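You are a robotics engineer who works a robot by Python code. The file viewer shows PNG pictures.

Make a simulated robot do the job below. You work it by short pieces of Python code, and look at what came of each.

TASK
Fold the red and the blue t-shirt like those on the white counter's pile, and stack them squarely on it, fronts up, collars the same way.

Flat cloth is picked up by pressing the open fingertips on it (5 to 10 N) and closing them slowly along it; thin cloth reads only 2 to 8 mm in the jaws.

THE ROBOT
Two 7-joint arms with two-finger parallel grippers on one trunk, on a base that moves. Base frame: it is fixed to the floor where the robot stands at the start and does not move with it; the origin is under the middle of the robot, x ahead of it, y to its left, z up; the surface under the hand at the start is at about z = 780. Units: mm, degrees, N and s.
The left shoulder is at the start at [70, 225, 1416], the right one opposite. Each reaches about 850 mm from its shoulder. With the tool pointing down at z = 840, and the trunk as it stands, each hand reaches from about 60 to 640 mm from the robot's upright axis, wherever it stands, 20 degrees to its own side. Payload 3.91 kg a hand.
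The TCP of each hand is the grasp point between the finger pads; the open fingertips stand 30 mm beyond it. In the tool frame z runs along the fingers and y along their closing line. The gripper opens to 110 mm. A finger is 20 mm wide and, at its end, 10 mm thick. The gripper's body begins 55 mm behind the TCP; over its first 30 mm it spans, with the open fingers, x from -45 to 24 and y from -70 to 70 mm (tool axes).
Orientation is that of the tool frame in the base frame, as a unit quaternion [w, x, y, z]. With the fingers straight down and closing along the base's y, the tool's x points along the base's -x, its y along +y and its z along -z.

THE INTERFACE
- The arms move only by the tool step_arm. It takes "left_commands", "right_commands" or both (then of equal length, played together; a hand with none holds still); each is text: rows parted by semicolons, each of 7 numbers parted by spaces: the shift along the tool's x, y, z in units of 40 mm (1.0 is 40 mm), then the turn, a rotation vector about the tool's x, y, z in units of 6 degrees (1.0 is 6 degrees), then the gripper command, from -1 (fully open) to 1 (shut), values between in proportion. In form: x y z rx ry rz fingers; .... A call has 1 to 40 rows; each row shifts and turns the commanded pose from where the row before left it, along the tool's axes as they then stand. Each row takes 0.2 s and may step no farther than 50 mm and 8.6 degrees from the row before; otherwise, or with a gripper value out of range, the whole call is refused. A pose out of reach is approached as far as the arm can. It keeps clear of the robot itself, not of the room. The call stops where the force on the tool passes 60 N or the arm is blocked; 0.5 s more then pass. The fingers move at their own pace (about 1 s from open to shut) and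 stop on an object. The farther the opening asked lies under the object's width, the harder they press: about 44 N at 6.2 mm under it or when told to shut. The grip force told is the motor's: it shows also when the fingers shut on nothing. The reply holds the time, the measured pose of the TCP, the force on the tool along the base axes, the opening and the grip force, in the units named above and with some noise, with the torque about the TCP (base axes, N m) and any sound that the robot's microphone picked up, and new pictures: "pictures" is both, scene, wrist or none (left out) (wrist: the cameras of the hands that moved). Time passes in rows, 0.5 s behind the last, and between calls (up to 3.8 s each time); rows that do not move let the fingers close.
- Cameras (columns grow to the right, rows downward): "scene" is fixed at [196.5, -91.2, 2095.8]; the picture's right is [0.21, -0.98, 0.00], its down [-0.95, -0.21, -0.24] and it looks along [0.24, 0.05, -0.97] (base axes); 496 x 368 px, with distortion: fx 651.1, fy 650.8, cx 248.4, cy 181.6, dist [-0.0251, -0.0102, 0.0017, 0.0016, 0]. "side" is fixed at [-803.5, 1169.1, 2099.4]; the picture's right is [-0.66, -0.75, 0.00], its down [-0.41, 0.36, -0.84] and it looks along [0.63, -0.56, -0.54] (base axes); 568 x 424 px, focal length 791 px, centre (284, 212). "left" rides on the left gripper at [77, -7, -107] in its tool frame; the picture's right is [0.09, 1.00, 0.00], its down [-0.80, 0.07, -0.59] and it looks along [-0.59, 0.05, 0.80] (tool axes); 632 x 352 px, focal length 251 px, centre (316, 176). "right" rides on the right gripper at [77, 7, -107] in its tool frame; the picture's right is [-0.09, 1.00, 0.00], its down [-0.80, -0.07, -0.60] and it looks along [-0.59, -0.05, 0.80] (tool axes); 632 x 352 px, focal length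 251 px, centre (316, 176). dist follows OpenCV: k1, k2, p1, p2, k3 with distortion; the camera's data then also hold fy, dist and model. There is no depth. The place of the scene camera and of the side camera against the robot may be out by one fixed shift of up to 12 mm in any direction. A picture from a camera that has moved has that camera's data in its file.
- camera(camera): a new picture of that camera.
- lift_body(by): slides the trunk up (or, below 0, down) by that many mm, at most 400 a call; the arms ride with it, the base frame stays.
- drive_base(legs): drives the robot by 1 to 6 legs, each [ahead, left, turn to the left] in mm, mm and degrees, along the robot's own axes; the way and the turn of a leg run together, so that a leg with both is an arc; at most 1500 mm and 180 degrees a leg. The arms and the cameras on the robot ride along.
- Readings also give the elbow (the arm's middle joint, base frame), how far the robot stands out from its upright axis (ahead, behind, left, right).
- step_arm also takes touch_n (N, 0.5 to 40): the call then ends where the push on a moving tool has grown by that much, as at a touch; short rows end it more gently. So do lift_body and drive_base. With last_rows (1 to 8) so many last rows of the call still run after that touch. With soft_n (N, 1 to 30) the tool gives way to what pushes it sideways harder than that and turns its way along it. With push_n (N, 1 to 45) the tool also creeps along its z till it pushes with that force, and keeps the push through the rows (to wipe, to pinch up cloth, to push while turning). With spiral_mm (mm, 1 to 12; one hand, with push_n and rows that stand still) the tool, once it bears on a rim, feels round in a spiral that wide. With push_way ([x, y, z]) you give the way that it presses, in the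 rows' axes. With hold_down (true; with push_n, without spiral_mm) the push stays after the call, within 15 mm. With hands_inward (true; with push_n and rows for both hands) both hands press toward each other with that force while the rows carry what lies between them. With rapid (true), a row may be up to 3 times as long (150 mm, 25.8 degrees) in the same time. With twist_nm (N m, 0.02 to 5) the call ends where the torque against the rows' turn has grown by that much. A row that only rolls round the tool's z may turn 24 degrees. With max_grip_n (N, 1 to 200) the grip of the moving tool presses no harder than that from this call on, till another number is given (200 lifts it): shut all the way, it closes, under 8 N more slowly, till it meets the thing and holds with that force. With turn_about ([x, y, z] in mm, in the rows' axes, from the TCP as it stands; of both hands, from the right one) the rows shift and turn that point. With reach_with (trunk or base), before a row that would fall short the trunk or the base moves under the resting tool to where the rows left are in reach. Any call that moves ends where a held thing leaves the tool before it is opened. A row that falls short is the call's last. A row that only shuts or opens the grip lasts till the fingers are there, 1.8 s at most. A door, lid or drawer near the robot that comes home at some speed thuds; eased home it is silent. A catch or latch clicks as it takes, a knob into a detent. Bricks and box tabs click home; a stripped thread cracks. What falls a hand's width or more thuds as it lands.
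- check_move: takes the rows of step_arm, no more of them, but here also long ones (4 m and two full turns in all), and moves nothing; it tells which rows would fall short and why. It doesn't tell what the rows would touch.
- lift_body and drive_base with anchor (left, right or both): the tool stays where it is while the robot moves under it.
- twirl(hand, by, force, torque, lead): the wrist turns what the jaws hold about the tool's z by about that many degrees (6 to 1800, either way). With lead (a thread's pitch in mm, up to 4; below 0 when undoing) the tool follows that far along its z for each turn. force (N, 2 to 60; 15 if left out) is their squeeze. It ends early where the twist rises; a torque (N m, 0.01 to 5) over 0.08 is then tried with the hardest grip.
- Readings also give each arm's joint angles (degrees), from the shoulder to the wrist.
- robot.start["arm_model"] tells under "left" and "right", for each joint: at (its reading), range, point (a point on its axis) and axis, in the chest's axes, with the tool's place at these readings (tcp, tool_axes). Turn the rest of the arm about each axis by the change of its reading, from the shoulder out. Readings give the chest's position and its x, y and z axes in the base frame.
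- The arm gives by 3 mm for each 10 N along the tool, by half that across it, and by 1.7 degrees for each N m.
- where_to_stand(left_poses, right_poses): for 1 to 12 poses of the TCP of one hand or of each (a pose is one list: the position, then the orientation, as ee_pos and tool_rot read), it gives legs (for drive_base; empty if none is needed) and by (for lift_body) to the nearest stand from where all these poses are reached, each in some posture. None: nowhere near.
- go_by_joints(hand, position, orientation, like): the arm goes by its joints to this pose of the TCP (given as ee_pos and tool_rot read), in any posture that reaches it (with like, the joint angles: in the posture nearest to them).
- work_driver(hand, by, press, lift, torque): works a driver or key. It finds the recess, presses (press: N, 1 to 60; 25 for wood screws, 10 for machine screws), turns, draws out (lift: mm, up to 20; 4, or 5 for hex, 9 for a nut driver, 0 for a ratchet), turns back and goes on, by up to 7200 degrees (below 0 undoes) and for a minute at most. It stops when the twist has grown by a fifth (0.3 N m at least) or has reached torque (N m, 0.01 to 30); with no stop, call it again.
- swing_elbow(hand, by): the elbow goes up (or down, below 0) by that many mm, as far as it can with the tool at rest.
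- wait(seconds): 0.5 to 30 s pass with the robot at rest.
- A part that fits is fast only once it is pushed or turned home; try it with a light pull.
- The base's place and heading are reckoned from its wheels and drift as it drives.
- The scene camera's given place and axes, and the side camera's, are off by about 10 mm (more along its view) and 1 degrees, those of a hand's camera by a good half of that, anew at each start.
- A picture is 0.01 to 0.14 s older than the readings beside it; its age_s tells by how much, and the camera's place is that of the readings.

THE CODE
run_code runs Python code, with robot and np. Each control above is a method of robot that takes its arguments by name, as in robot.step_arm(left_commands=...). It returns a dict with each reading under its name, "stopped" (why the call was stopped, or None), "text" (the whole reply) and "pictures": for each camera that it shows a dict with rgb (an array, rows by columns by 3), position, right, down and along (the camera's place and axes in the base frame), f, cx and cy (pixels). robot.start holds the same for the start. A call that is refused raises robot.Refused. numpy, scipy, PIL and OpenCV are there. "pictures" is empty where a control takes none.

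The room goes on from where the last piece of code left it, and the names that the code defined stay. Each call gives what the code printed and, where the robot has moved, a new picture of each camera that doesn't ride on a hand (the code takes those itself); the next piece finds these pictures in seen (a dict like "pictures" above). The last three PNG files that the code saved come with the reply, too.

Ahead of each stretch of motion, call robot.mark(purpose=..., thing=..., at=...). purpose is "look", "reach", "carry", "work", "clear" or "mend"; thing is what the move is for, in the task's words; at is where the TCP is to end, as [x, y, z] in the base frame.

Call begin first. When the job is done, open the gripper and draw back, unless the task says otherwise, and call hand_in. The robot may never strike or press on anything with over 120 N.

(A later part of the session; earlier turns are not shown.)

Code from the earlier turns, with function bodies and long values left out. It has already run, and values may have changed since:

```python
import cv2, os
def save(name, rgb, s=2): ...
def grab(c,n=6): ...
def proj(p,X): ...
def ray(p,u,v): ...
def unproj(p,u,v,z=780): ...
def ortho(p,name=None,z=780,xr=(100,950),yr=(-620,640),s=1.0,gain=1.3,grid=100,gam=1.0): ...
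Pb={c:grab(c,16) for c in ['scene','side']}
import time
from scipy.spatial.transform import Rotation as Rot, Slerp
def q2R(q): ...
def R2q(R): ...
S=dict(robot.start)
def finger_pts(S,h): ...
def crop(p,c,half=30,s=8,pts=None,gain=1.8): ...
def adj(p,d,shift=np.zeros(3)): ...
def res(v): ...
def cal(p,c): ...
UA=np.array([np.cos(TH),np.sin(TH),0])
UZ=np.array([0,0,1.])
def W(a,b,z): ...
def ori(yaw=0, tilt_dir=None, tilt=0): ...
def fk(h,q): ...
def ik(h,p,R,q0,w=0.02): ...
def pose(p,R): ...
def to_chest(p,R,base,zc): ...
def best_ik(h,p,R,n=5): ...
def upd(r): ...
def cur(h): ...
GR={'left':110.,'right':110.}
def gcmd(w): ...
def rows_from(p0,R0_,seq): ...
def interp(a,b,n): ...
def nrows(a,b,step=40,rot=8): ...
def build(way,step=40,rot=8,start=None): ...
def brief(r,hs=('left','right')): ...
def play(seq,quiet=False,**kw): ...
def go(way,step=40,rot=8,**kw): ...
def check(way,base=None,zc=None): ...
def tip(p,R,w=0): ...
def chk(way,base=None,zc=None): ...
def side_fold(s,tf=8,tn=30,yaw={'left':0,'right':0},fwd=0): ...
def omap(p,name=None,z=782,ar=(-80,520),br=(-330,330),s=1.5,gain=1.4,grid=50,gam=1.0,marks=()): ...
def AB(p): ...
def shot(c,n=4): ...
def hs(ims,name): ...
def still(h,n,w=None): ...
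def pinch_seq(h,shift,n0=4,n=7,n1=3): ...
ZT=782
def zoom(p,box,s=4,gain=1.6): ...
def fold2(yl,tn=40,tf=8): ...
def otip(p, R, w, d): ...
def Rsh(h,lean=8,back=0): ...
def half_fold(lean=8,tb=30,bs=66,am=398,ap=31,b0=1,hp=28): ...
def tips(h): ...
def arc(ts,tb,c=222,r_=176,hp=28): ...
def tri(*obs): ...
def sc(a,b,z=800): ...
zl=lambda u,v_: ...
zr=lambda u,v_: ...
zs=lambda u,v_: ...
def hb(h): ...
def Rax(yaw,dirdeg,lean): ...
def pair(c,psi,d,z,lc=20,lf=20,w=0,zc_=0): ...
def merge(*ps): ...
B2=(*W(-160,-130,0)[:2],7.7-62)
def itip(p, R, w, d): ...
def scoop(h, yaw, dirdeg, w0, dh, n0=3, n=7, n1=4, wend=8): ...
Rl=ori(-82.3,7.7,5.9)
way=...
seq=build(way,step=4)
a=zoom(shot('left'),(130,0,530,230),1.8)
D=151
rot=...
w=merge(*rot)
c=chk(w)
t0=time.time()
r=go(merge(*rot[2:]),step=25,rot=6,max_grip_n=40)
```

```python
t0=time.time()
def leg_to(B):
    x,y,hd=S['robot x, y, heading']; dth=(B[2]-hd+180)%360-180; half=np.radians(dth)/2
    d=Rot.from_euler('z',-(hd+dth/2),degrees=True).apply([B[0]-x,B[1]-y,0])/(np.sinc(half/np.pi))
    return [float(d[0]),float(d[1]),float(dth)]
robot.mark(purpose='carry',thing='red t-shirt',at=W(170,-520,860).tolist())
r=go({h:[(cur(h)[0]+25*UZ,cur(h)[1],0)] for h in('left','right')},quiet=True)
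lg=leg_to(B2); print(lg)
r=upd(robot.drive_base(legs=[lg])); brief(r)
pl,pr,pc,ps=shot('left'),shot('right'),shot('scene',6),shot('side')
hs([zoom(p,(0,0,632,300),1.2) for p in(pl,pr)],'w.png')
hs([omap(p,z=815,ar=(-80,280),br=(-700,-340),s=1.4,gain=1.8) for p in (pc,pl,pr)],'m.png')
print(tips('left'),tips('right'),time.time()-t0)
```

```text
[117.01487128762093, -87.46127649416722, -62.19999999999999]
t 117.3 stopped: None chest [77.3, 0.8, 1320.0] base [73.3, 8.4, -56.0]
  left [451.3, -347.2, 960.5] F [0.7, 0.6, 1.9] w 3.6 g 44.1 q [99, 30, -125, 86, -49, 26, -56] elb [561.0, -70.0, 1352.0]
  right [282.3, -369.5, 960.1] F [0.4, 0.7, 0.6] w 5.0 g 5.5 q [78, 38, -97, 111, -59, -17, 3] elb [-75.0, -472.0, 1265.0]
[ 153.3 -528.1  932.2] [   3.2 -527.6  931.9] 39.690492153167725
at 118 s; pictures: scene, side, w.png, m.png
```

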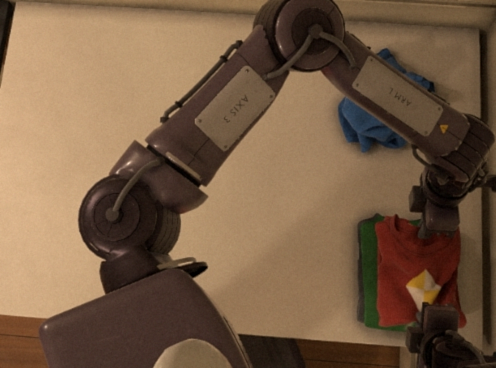

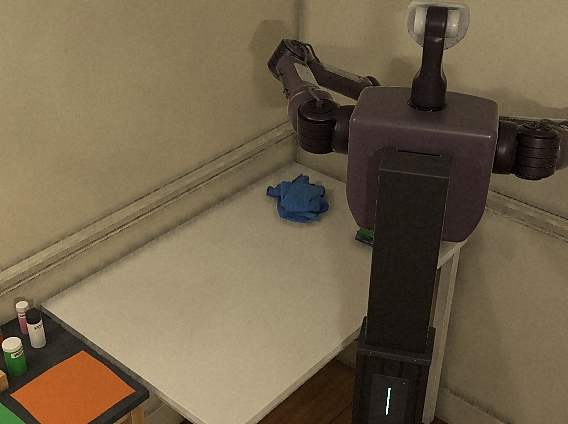

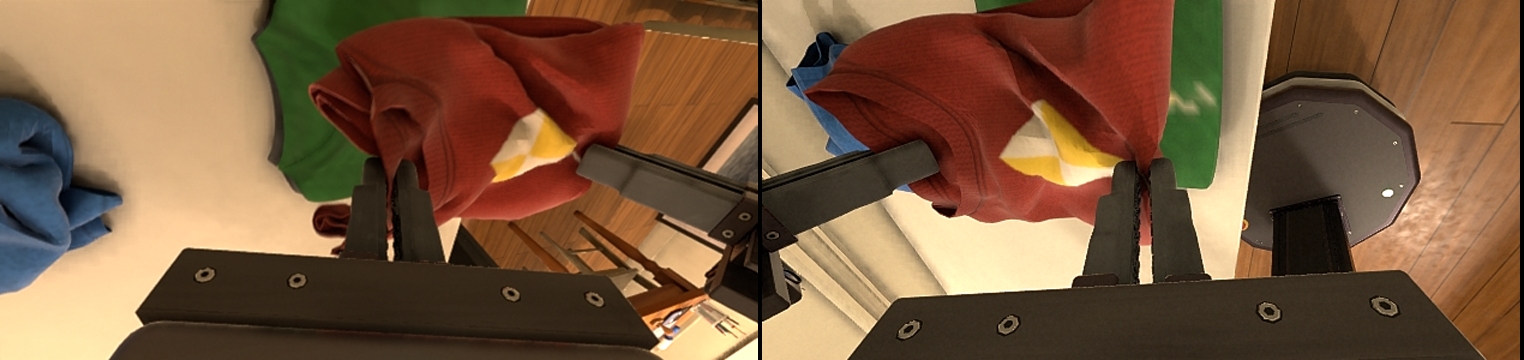

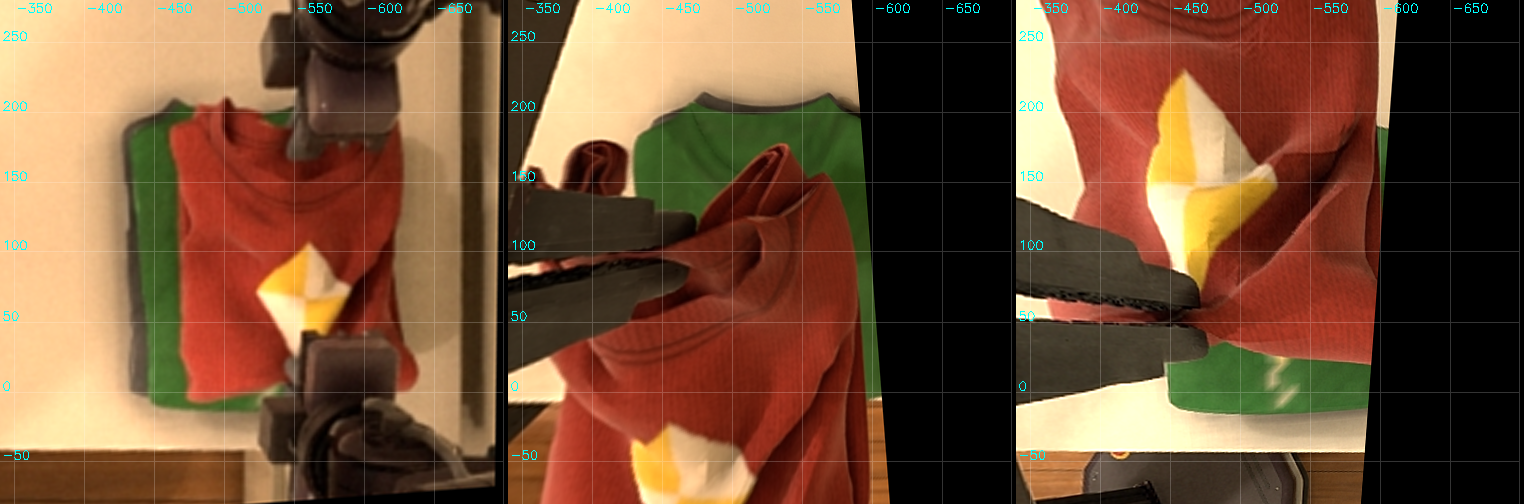

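```python
t0=time.time()
PC=W(89.5,-528,0); PSI=7.7+2.3-180
robot.mark(purpose='carry',thing='red t-shirt',at=W(170,-525,852).tolist())
w=merge(pair(PC,PSI,152,895,20,20),pair(PC,PSI,152,852,20,20)); print(chk(w))
r=go(w,step=14)
pl,pr,pc=shot('left'),shot('right'),shot('scene',6)
hs([zoom(p,(0,0,632,300),1.2) for p in(pl,pr)],'w.png')
omap(pc,'m.png',z=830,ar=(-80,280),br=(-700,-340),s=2.2,gain=2)
print(tips('left'),tips('right'),time.time()-t0)
```

```text
every row is in reach
t 119.7 stopped: None chest [78.3, 2.8, 1320.1] base [73.3, 8.4, -56.0]
  left [464.0, -340.8, 880.1] F [1.5, 0.6, 2.6] w 3.6 g 43.5 q [89, 27, -127, 77, -42, 24, -59] elb [556.0, -81.0, 1303.0]
  right [293.5, -370.8, 880.7] F [0.6, 0.2, 0.6] w 5.0 g 5.4 q [70, 33, -102, 100, -49, -19, -8] elb [-58.0, -462.0, 1226.0]
   ["left joints allow a turn about the tool's z of: [120.0, -260.0]", "right joints allow a turn about the tool's z of: [220.0, -190.0]"]
[ 166.7 -524.   851.9] [  14.  -530.   852.5] 19.351303339004517
at 120 s; pictures: scene, side, w.png, m.png
```

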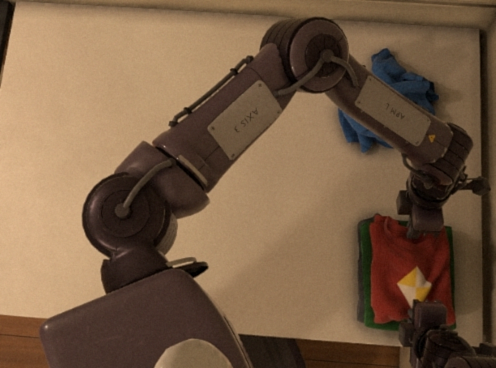

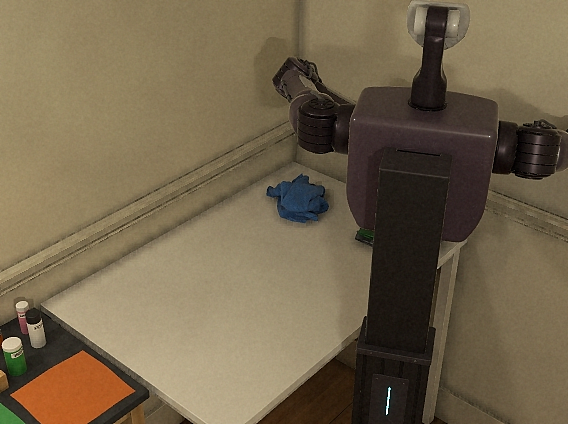

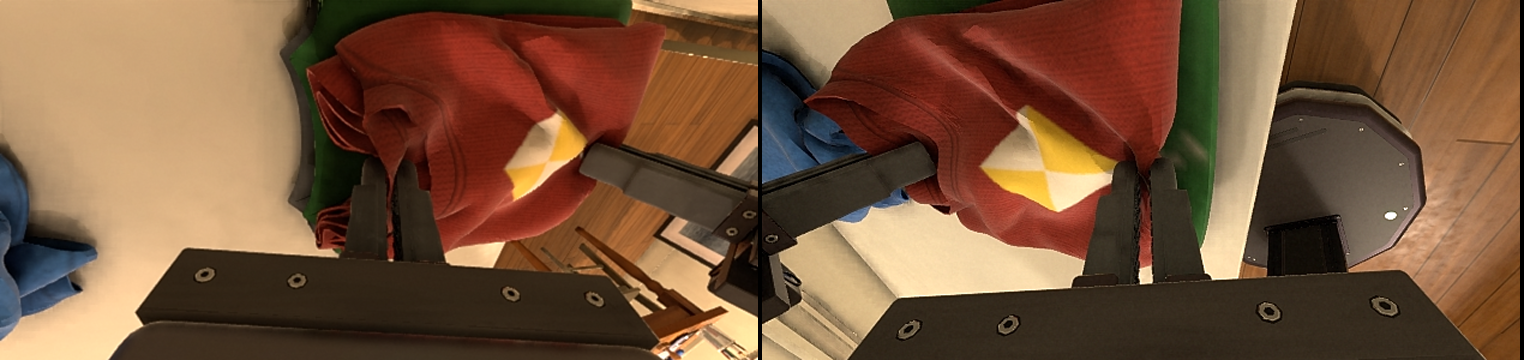

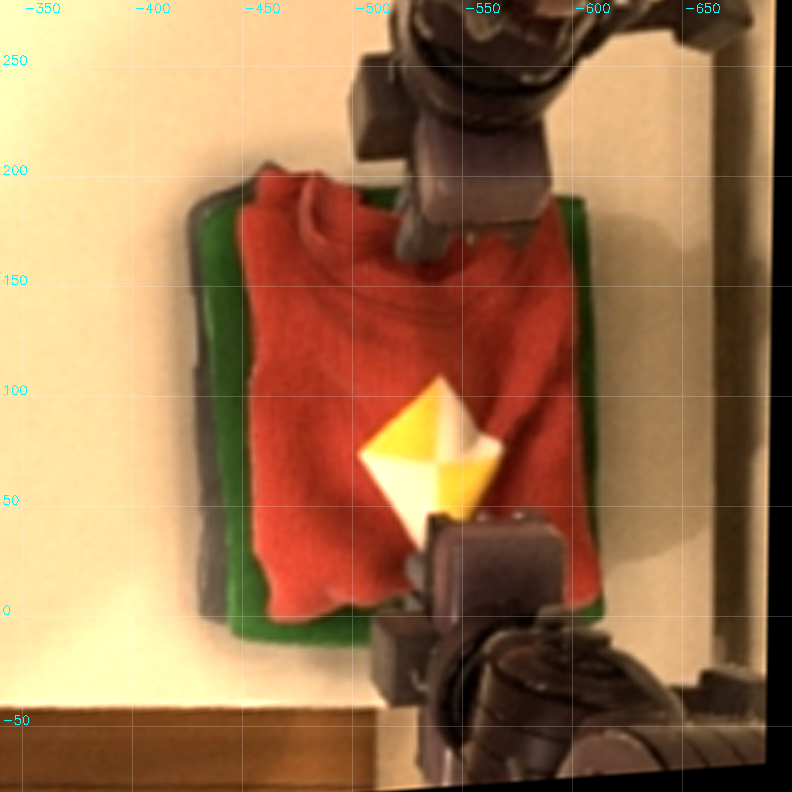

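```python
t0=time.time()
PC=W(87,-527,0)
robot.mark(purpose='carry',thing='red t-shirt',at=W(170,-525,848).tolist())
w=merge(pair(PC,PSI,153,816,24,24)); print(chk(w))
r=go(w,step=8)
pl,pr,pc=shot('left'),shot('right'),shot('scene',6)
hs([zoom(p,(0,0,632,300),1.2) for p in(pl,pr)],'w.png')
omap(pc,'m.png',z=830,ar=(-80,280),br=(-700,-340),s=2.2,gain=2)
print(tips('left'),tips('right'),time.time()-t0)
```

```text
every row is in reach
t 121.1 stopped: None chest [72.6, 8.8, 1320.9] base [73.2, 8.5, -56.0]
  left [460.1, -343.0, 854.7] F [1.6, 6.4, 30.3] w 3.6 g 44.3 q [83, 25, -127, 70, -38, 29, -62] elb [549.0, -86.0, 1276.0]
  right [286.6, -372.0, 855.9] F [1.9, 1.1, 14.4] w 5.4 g 7.3 q [66, 36, -104, 98, -38, -19, -16] elb [-76.0, -456.0, 1212.0]
   ["left joints allow a turn about the tool's z of: [120.0, -270.0]", "right joints allow a turn about the tool's z of: [270.0, -180.0]"]
[ 160.2 -526.   827.4] [   9.4 -530.5  828.6] 45.66409683227539
at 122 s; pictures: scene, side, w.png, m.png
```

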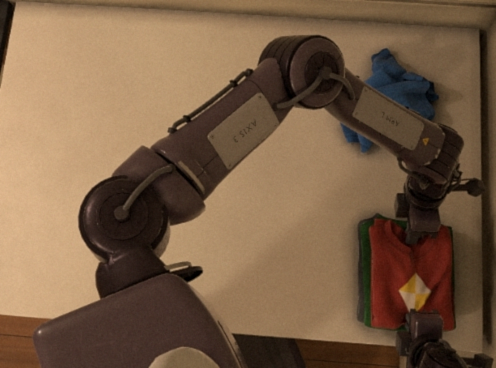

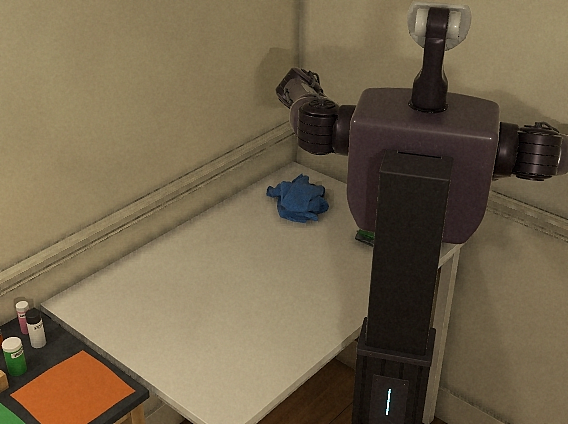

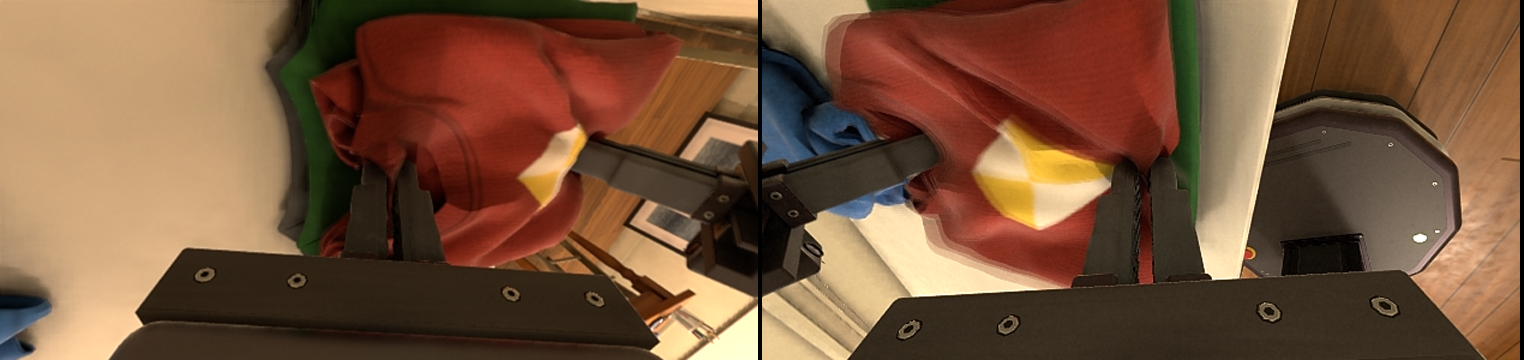

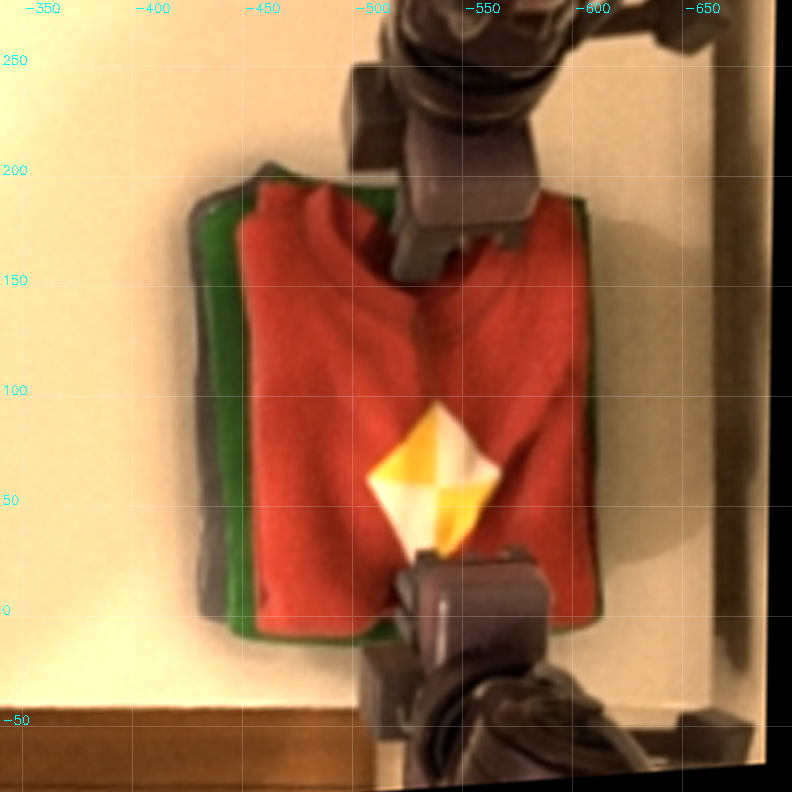

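```python
t0=time.time()
CMD={h:w[h][-1] for h in w}
def play(seq,quiet=False,start=None,**kw):
    n=len(next(iter(seq.values()))); r=None
    k=int(np.ceil(n/40)); m=int(np.ceil(n/k))
    for i in range(0,n,m):
        cmds={h+'_commands':rows_from(*(start[h][:2] if (start and i==0) else cur(h)),seq[h][i:i+m]) for h in seq}
        r=upd(robot.step_arm(**cmds,**kw))
        for h in seq: GR[h]=seq[h][i:i+m][-1][2]
        if not quiet: brief(r,list(seq))
        if r['stopped']: break
    return r
U=np.array([np.cos(np.radians(PSI)),np.sin(np.radians(PSI)),0])  # collar -> fold
def Ri(h,l): return ori(PSI-90,PSI if h=='left' else PSI+180,l)
def at(s,z,t=0): return np.array([PC[0],PC[1],z])+U*s+np.cross(UZ,U)*t
first=merge(pair(PC,PSI,153,833,22,22))
way={'left':[itip(at(-74,836),Ri('left',14),24,U),itip(at(-80,833),Ri('left',3),30,U),itip(at(-118,831),Ri('left',0),30,U),itip(at(-122,880),Ri('left',0),30,U)],
     'right':[itip(at(73,837),Ri('right',14),24,-U),itip(at(78,835),Ri('right',3),30,-U),itip(at(108,833),Ri('right',0),30,-U),itip(at(112,880),Ri('right',0),30,-U)]}
print(chk({h:first[h]+way[h] for h in way}))
s1=build(first,step=9,start=CMD); s2=build(way,step=9,rot=4,start={h:first[h][-1] for h in first})
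robot.mark(purpose='clear',thing='red t-shirt',at=way['left'][-1][0].tolist())
r=play({h:s1[h]+s2[h] for h in way},start=CMD,max_grip_n=200)
pl,pr,pc=shot('left'),shot('right'),shot('scene',6)
hs([zoom(p,(0,0,632,300),1.2) for p in(pl,pr)],'w.png')
omap(pc,'m.png',z=835,ar=(-80,280),br=(-700,-340),s=2.2,gain=2)
print(tips('left'),tips('right'),time.time()-t0)
```

```text
every row is in reach
t 127.9 stopped: None chest [78.5, 2.9, 1319.2] base [73.3, 8.4, -56.0]
  left [511.1, -332.6, 910.4] F [-0.3, 0.5, 0.0] w 30.6 g 0.0 q [94, 26, -124, 81, -58, 8, -58] elb [553.0, -86.0, 1325.0]
  right [250.2, -378.9, 910.1] F [-1.2, 0.8, -0.8] w 29.9 g 0.1 q [79, 26, -104, 99, -72, -13, 6] elb [-12.0, -465.0, 1261.0]
   ["left joints allow a turn about the tool's z of: [120.0, -240.0]", "right joints allow a turn about the tool's z of: [170.0, -200.0]"]
[ 224.4 -521.6  880.4] [ -39.9 -532.7  880.1] 52.45689010620117
at 128 s; pictures: scene, side, w.png, m.png
```

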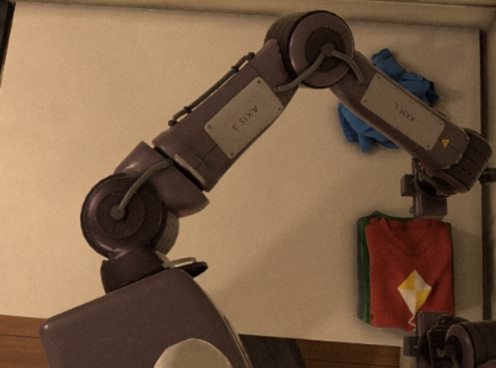

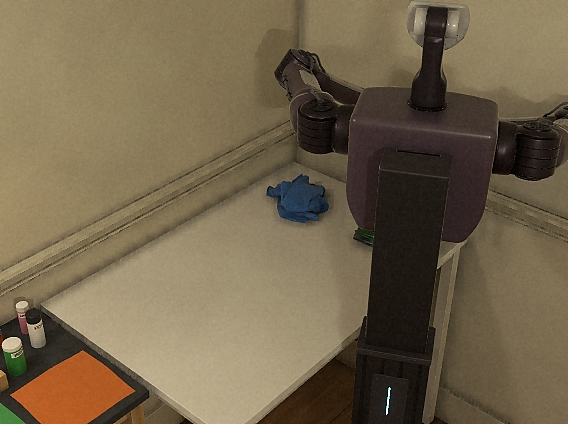

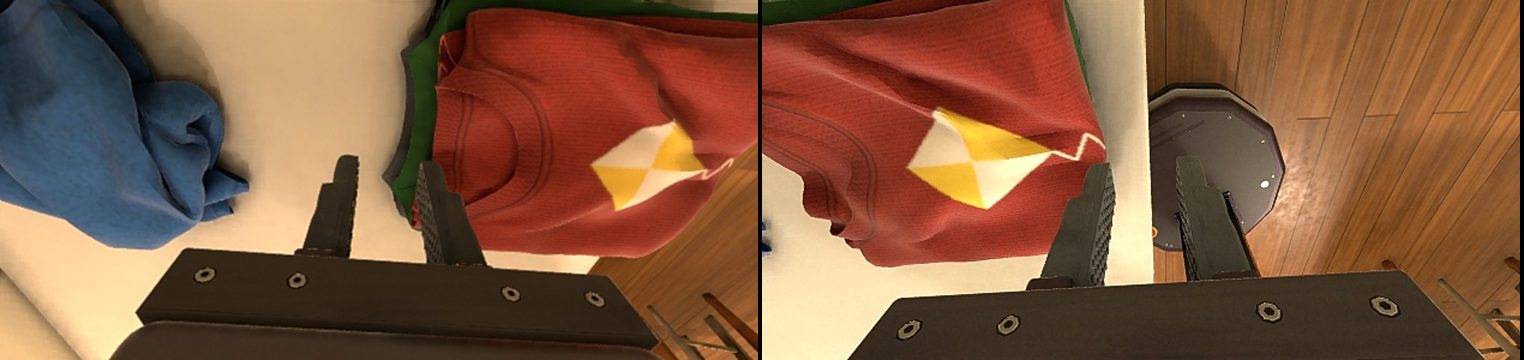

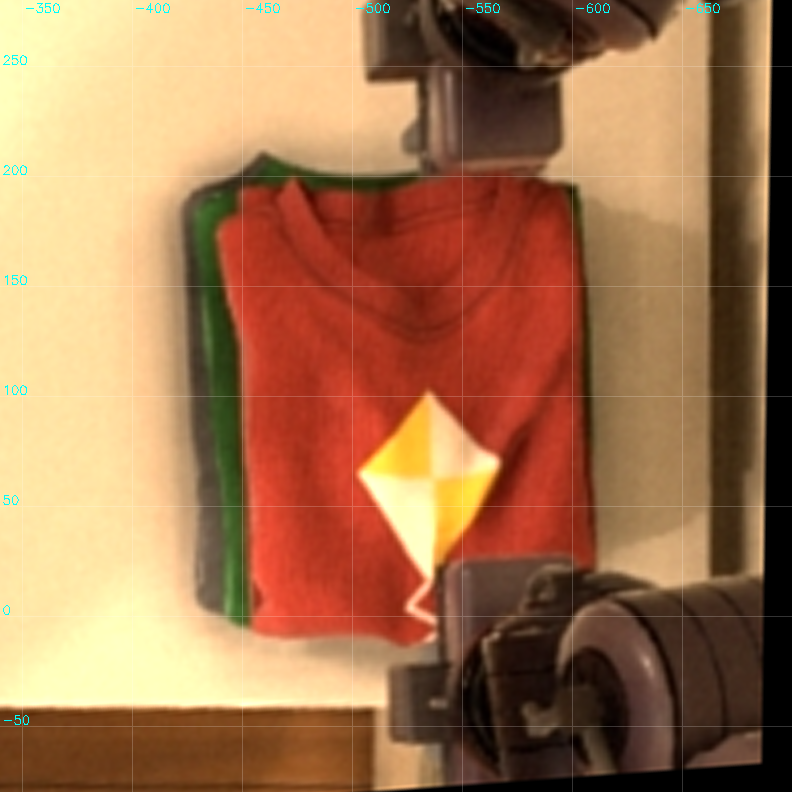

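```python
hs([zoom(pl,(316,0,632,240),2.3),zoom(pr,(0,0,340,240),2.3)],'w.png')
ims=[omap(p,z=840,ar=(-50,250),br=(-660,-400),s=1.9,gain=1.8) for p in(pc,pl,pr)]
hs(ims,'m.png')
hs([zoom(pl,(0,0,260,230),3,gain=2.2),zoom(shot('side',10),(255,160,345,235),8,gain=2)],'b.png')
```

```text
at 128 s; pictures: w.png, m.png, b.png
```

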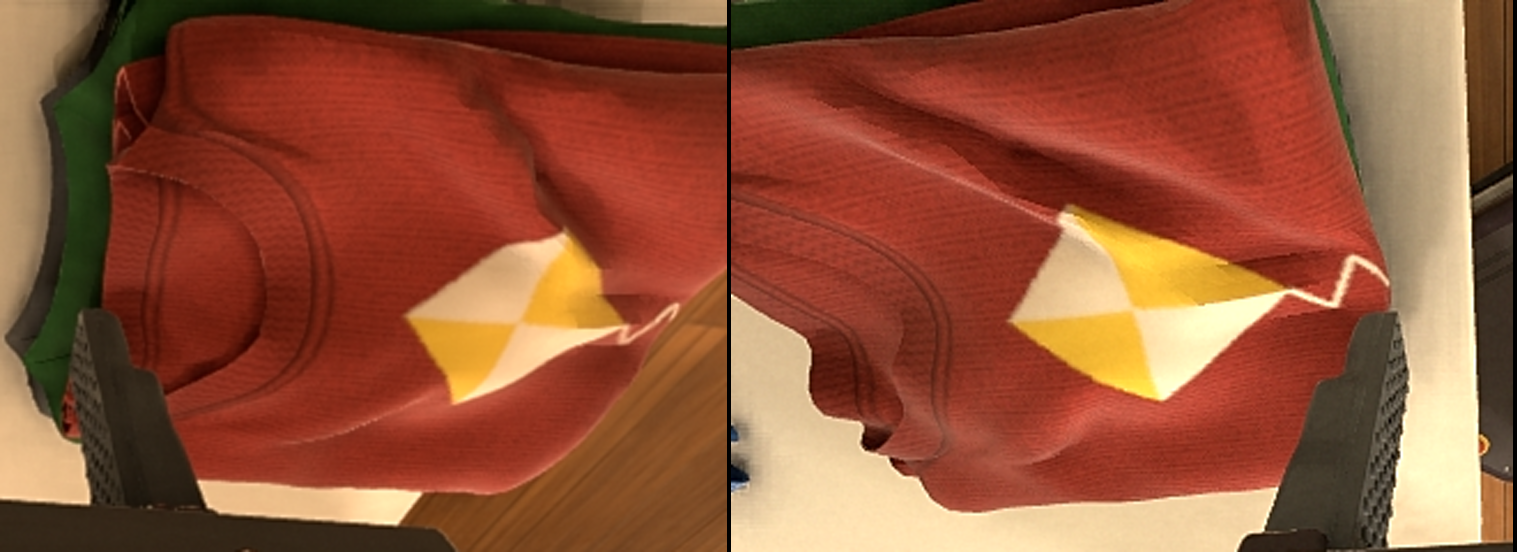

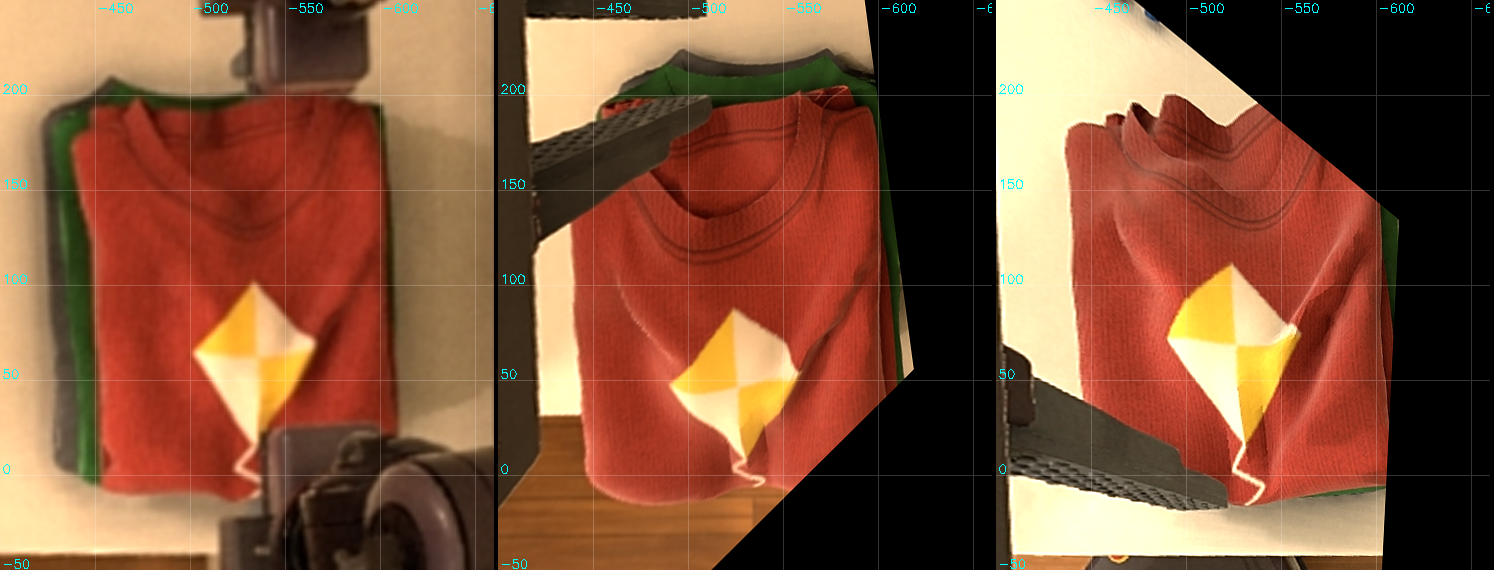

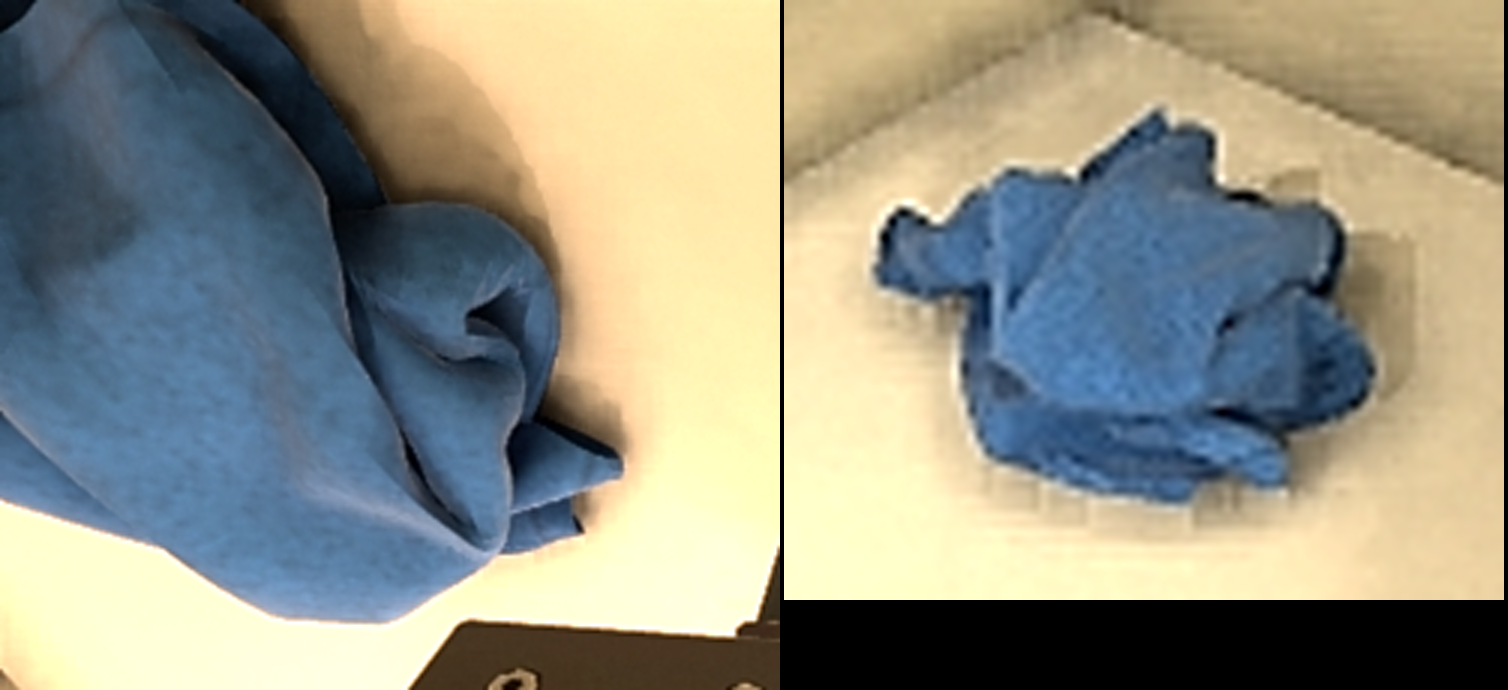

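```python
t0=time.time()
Rp=ori(7.7+2.3+180)
print(cur('right')[1].apply([1,0,0]).round(2),Rp.apply([1,0,0]).round(2))
Rp=ori(7.7+2.3)
Rb=ori(7.7+90)
way={'left':[tip(W(290,-510,940),Rb,60),tip(W(380,-500,965),Rb,60),tip(W(430,-497,965),Rb,60)],
     'right':[tip(W(20,-520,900),ori(7.7+45),60),tip(W(75,-527,885),Rp,70),tip(W(80,-527,862),Rp,70)]}
c=chk(way); print(c)
if c.startswith('every'):
    robot.mark(purpose='work',thing='red t-shirt',at=W(80,-527,866).tolist())
    r=go(way)
    r=go({'right':[tip(W(80,-527,832),Rp,70)]},step=10,touch_n=10)
    a=zoom(shot('right'),(0,0,632,260),1.2)
    r=go({'right':[tip(W(70,-520,900),Rp,70)]})
    pl,pr,pc=shot('left'),shot('right'),shot('scene',6)
    hs([a,zoom(pr,(0,0,632,260),1.2)],'w.png')
    hs([zoom(pl,(130,0,530,230),3.6,gain=2.2)],'b.png')
print(time.time()-t0)
```

```text
[ 0.18 -0.98  0.  ] [0.98 0.17 0.  ]
every row is in reach
t 131.8 stopped: None chest [80.2, 3.5, 1319.5] base [73.3, 8.4, -56.0]
  left [710.6, -280.9, 995.6] F [1.3, 1.0, 1.1] w 59.8 g 0.0 q [100, 38, -126, 61, -67, 21, -92] elb [580.0, -30.0, 1353.0]
  right [369.0, -357.2, 890.4] F [-1.5, 0.0, 1.0] w 69.8 g 0.2 q [77, 1, -104, 69, -72, -7, 92] elb [102.0, -411.0, 1248.0]
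   ["left joints allow a turn about the tool's z of: [90.0, -270.0]", "right joints allow a turn about the tool's z of: [90.0, -290.0]"]
t 133.2 stopped: None chest [79.7, 4.0, 1319.7] base [73.3, 8.4, -56.0]
  right [368.4, -357.0, 864.5] F [0.3, 0.0, 7.5] w 69.8 g 0.0 q [74, 1, -106, 66, -69, -8, 90] elb [101.0, -407.0, 1234.0]
   ["right joints allow a turn about the tool's z of: [100.0, -290.0]"]
t 134.1 stopped: None chest [79.8, 4.2, 1320.7] base [73.3, 8.4, -56.0]
  right [357.7, -350.4, 928.1] F [0.9, -1.5, -0.6] w 69.8 g 0.0 q [82, 5, -103, 78, -75, -6, 98] elb [90.0, -425.0, 1272.0]
   ["right joints allow a turn about the tool's z of: [80.0, -300.0]"]
20.78291916847229
at 134 s; pictures: scene, side, w.png, b.png
```

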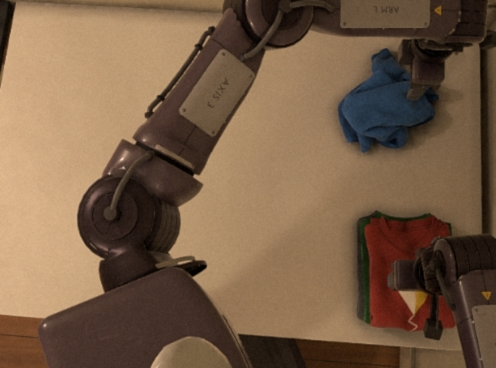

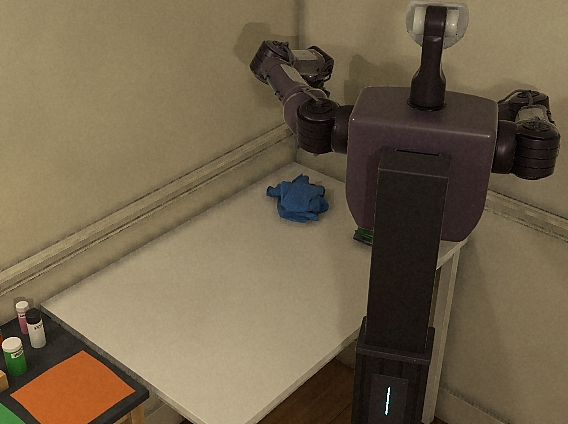

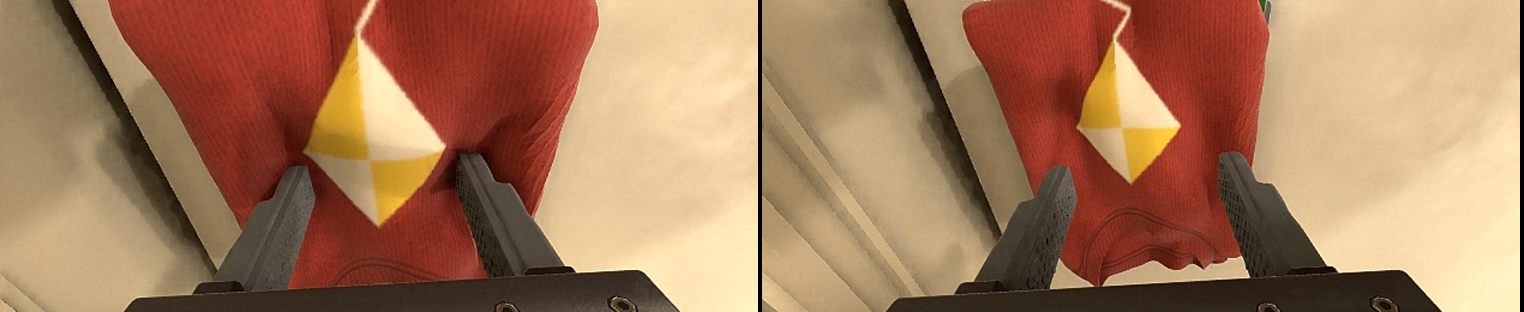

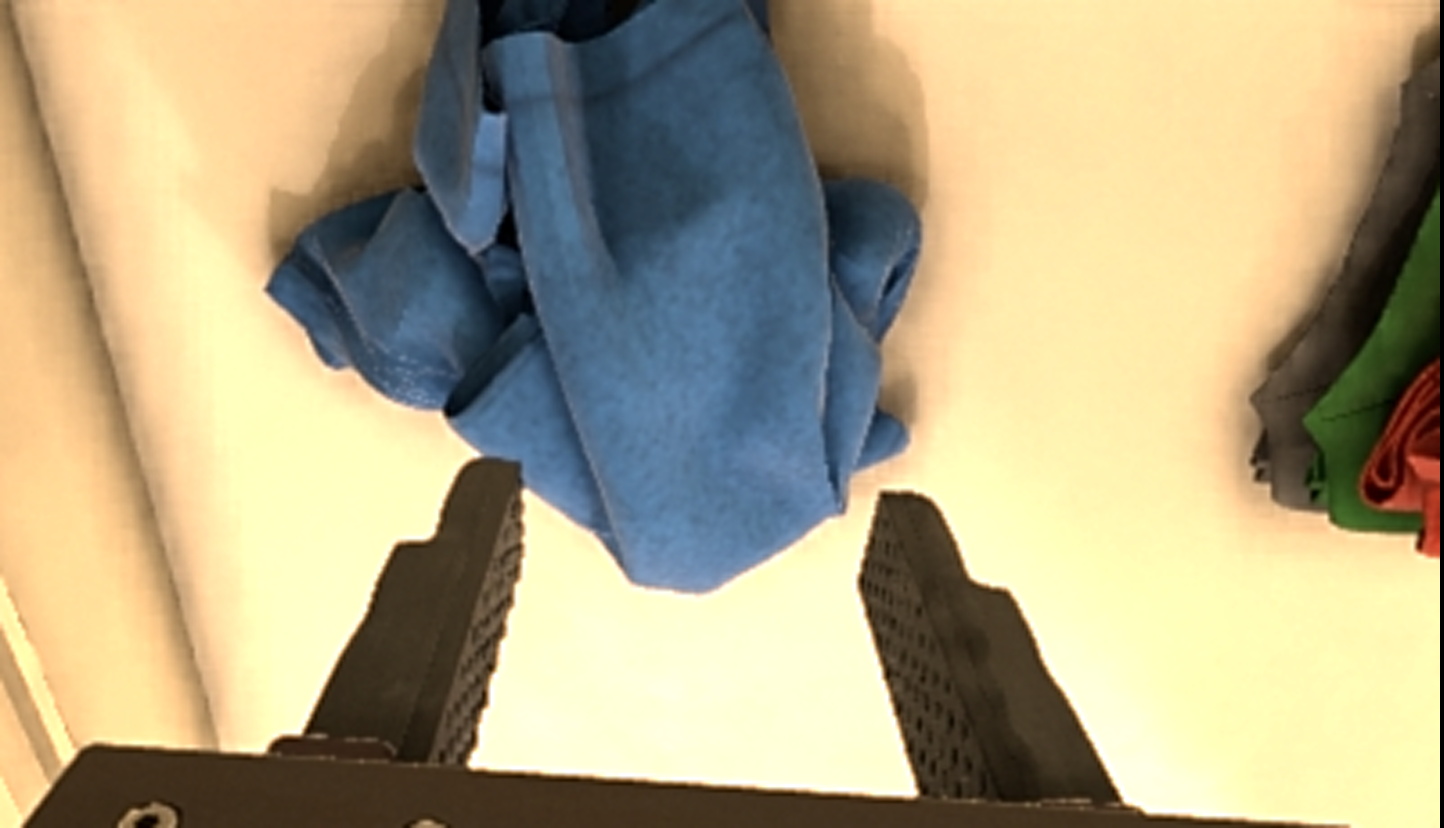

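```python
def enh(p,box,s=4,sig=14,k=2.2,gain=2.0):
    u0,v0,u1,v1=box; im=p['rgb'][v0:v1,u0:u1].astype(np.float32)
    im=cv2.resize(im,None,fx=s,fy=s,interpolation=cv2.INTER_CUBIC)
    g=np.log(np.clip(im.mean(2),4,None)); d=np.clip(g-cv2.GaussianBlur(g,(0,0),sig),-0.25,0.25)
    return np.clip(255*(np.clip(im*gain,0,None)/255)**0.8*np.exp(k*d)[...,None]*0.85,0,255).astype(np.uint8)
pl=shot('left',12); pc=shot('scene',16)
hs([enh(pl,(190,0,400,175),4.2),enh(Pb['scene'],(330,40,445,160),5.5)],'b.png')
hs([omap(pl,z=830,ar=(320,600),br=(-640,-360),s=2.5,gain=2.2),omap(cal(Pb['scene'],'scene'),z=830,ar=(320,600),br=(-640,-360),s=2.5,gain=2.6)],'m.png')
```

```text
at 134 s; pictures: b.png, m.png
```

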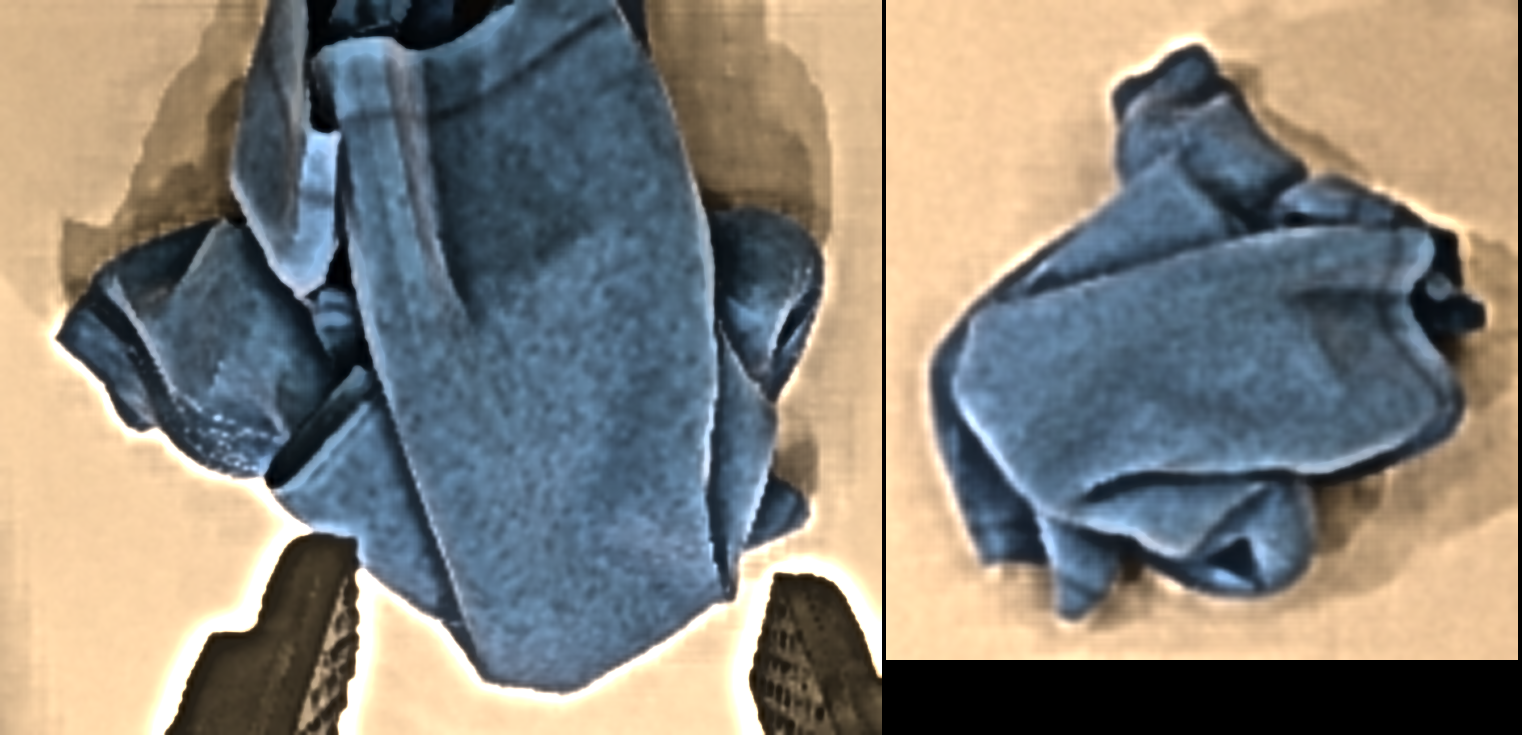

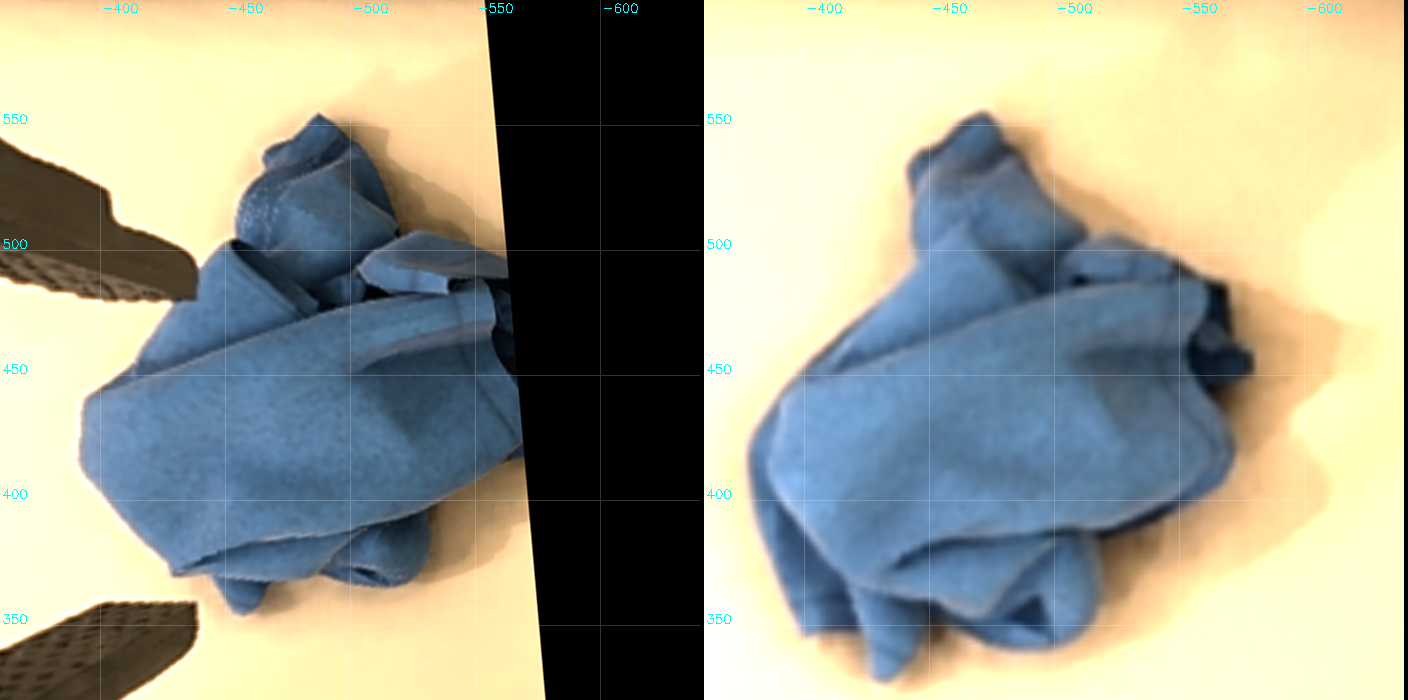

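```python
pc0=cal(Pb['scene'],'scene')
L=lambda u,v_:(pl,190+(u+.5)/4.2-.5,(v_+.5)/4.2-.5); Sx=lambda u,v_:(pc0,330+(u-886+.5)/5.5-.5,40+(v_+.5)/5.5-.5)
print('hem far corner',tri(L(322,45),Sx(1428,235)))
print('hem pleat near',tri(L(420,50),Sx(1412,288)))
print('pleat end',tri(L(466,315),Sx(1285,295)))
print('left corner',tri(L(485,682),Sx(972,320)))
print('far tip',tri(L(58,338),Sx(1198,45)))
Rg=ori(7.7+90,7.7-70,16)
way={'left':[tip(W(468,-532,875),Rg,40),tip(W(473,-540,822),Rg,40),tip(W(473,-540,822),Rg,0),tip(W(450,-480,1000),Rg,0),tip(W(400,-380,1200),ori(7.7+90,7.7-62,40),0),tip(W(330,-380,1400),ori(7.7+90,7.7-62,70),0)]}
print(chk(way))
```

```text
hem far corner (array([ 483.8, -556.7,  835.8]), [1.3, 1.3])
hem pleat near (array([ 465.7, -555.4,  823.7]), [0.9, 0.9])
pleat end (array([ 452. , -504.5,  841.6]), [0.9, 0.9])
left corner (array([ 440.2, -391.8,  827.9]), [0.2, 0.2])
far tip (array([ 568.1, -477.6,  801. ]), [1.6, 1.6])
every row is in reach
at 134 s; pictures: scene, side
```

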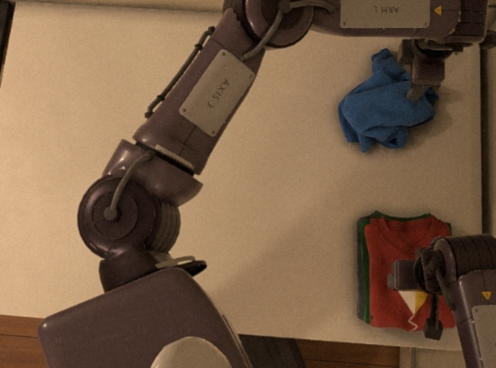

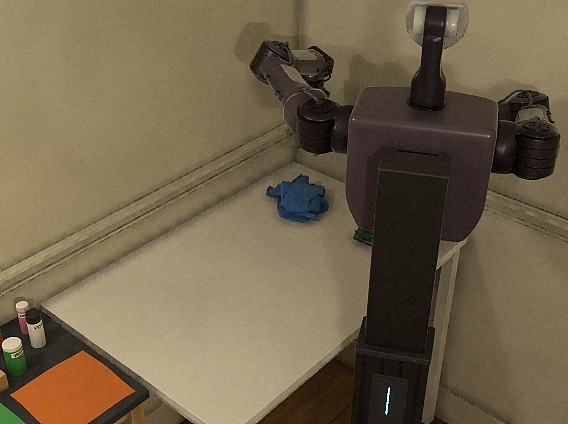

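```python
t0=time.time()
robot.mark(purpose='reach',thing='blue t-shirt',at=way['left'][1][0].tolist())
r=go({'left':[tip(W(462,-548,885),Rg,40)]})
pl2=shot('left',8)
hs([enh(pl2,(130,0,500,220),3.8)],'b.png')
hs([omap(pl2,z=832,ar=(370,560),br=(-620,-430),s=3.5,gain=2.2)],'m.png')
print(time.time()-t0)
```

```text
t 135.2 stopped: None chest [80.5, 3.7, 1320.7] base [73.3, 8.4, -56.0]
  left [747.0, -320.1, 913.8] F [0.5, 0.6, 1.2] w 39.6 g 0.0 q [88, 39, -122, 56, -44, 12, -91] elb [582.0, -27.0, 1300.0]
   ["left joints allow a turn about the tool's z of: [90.0, -360.0]"]
5.108537912368774
at 135 s; pictures: scene, side, b.png, m.png
```

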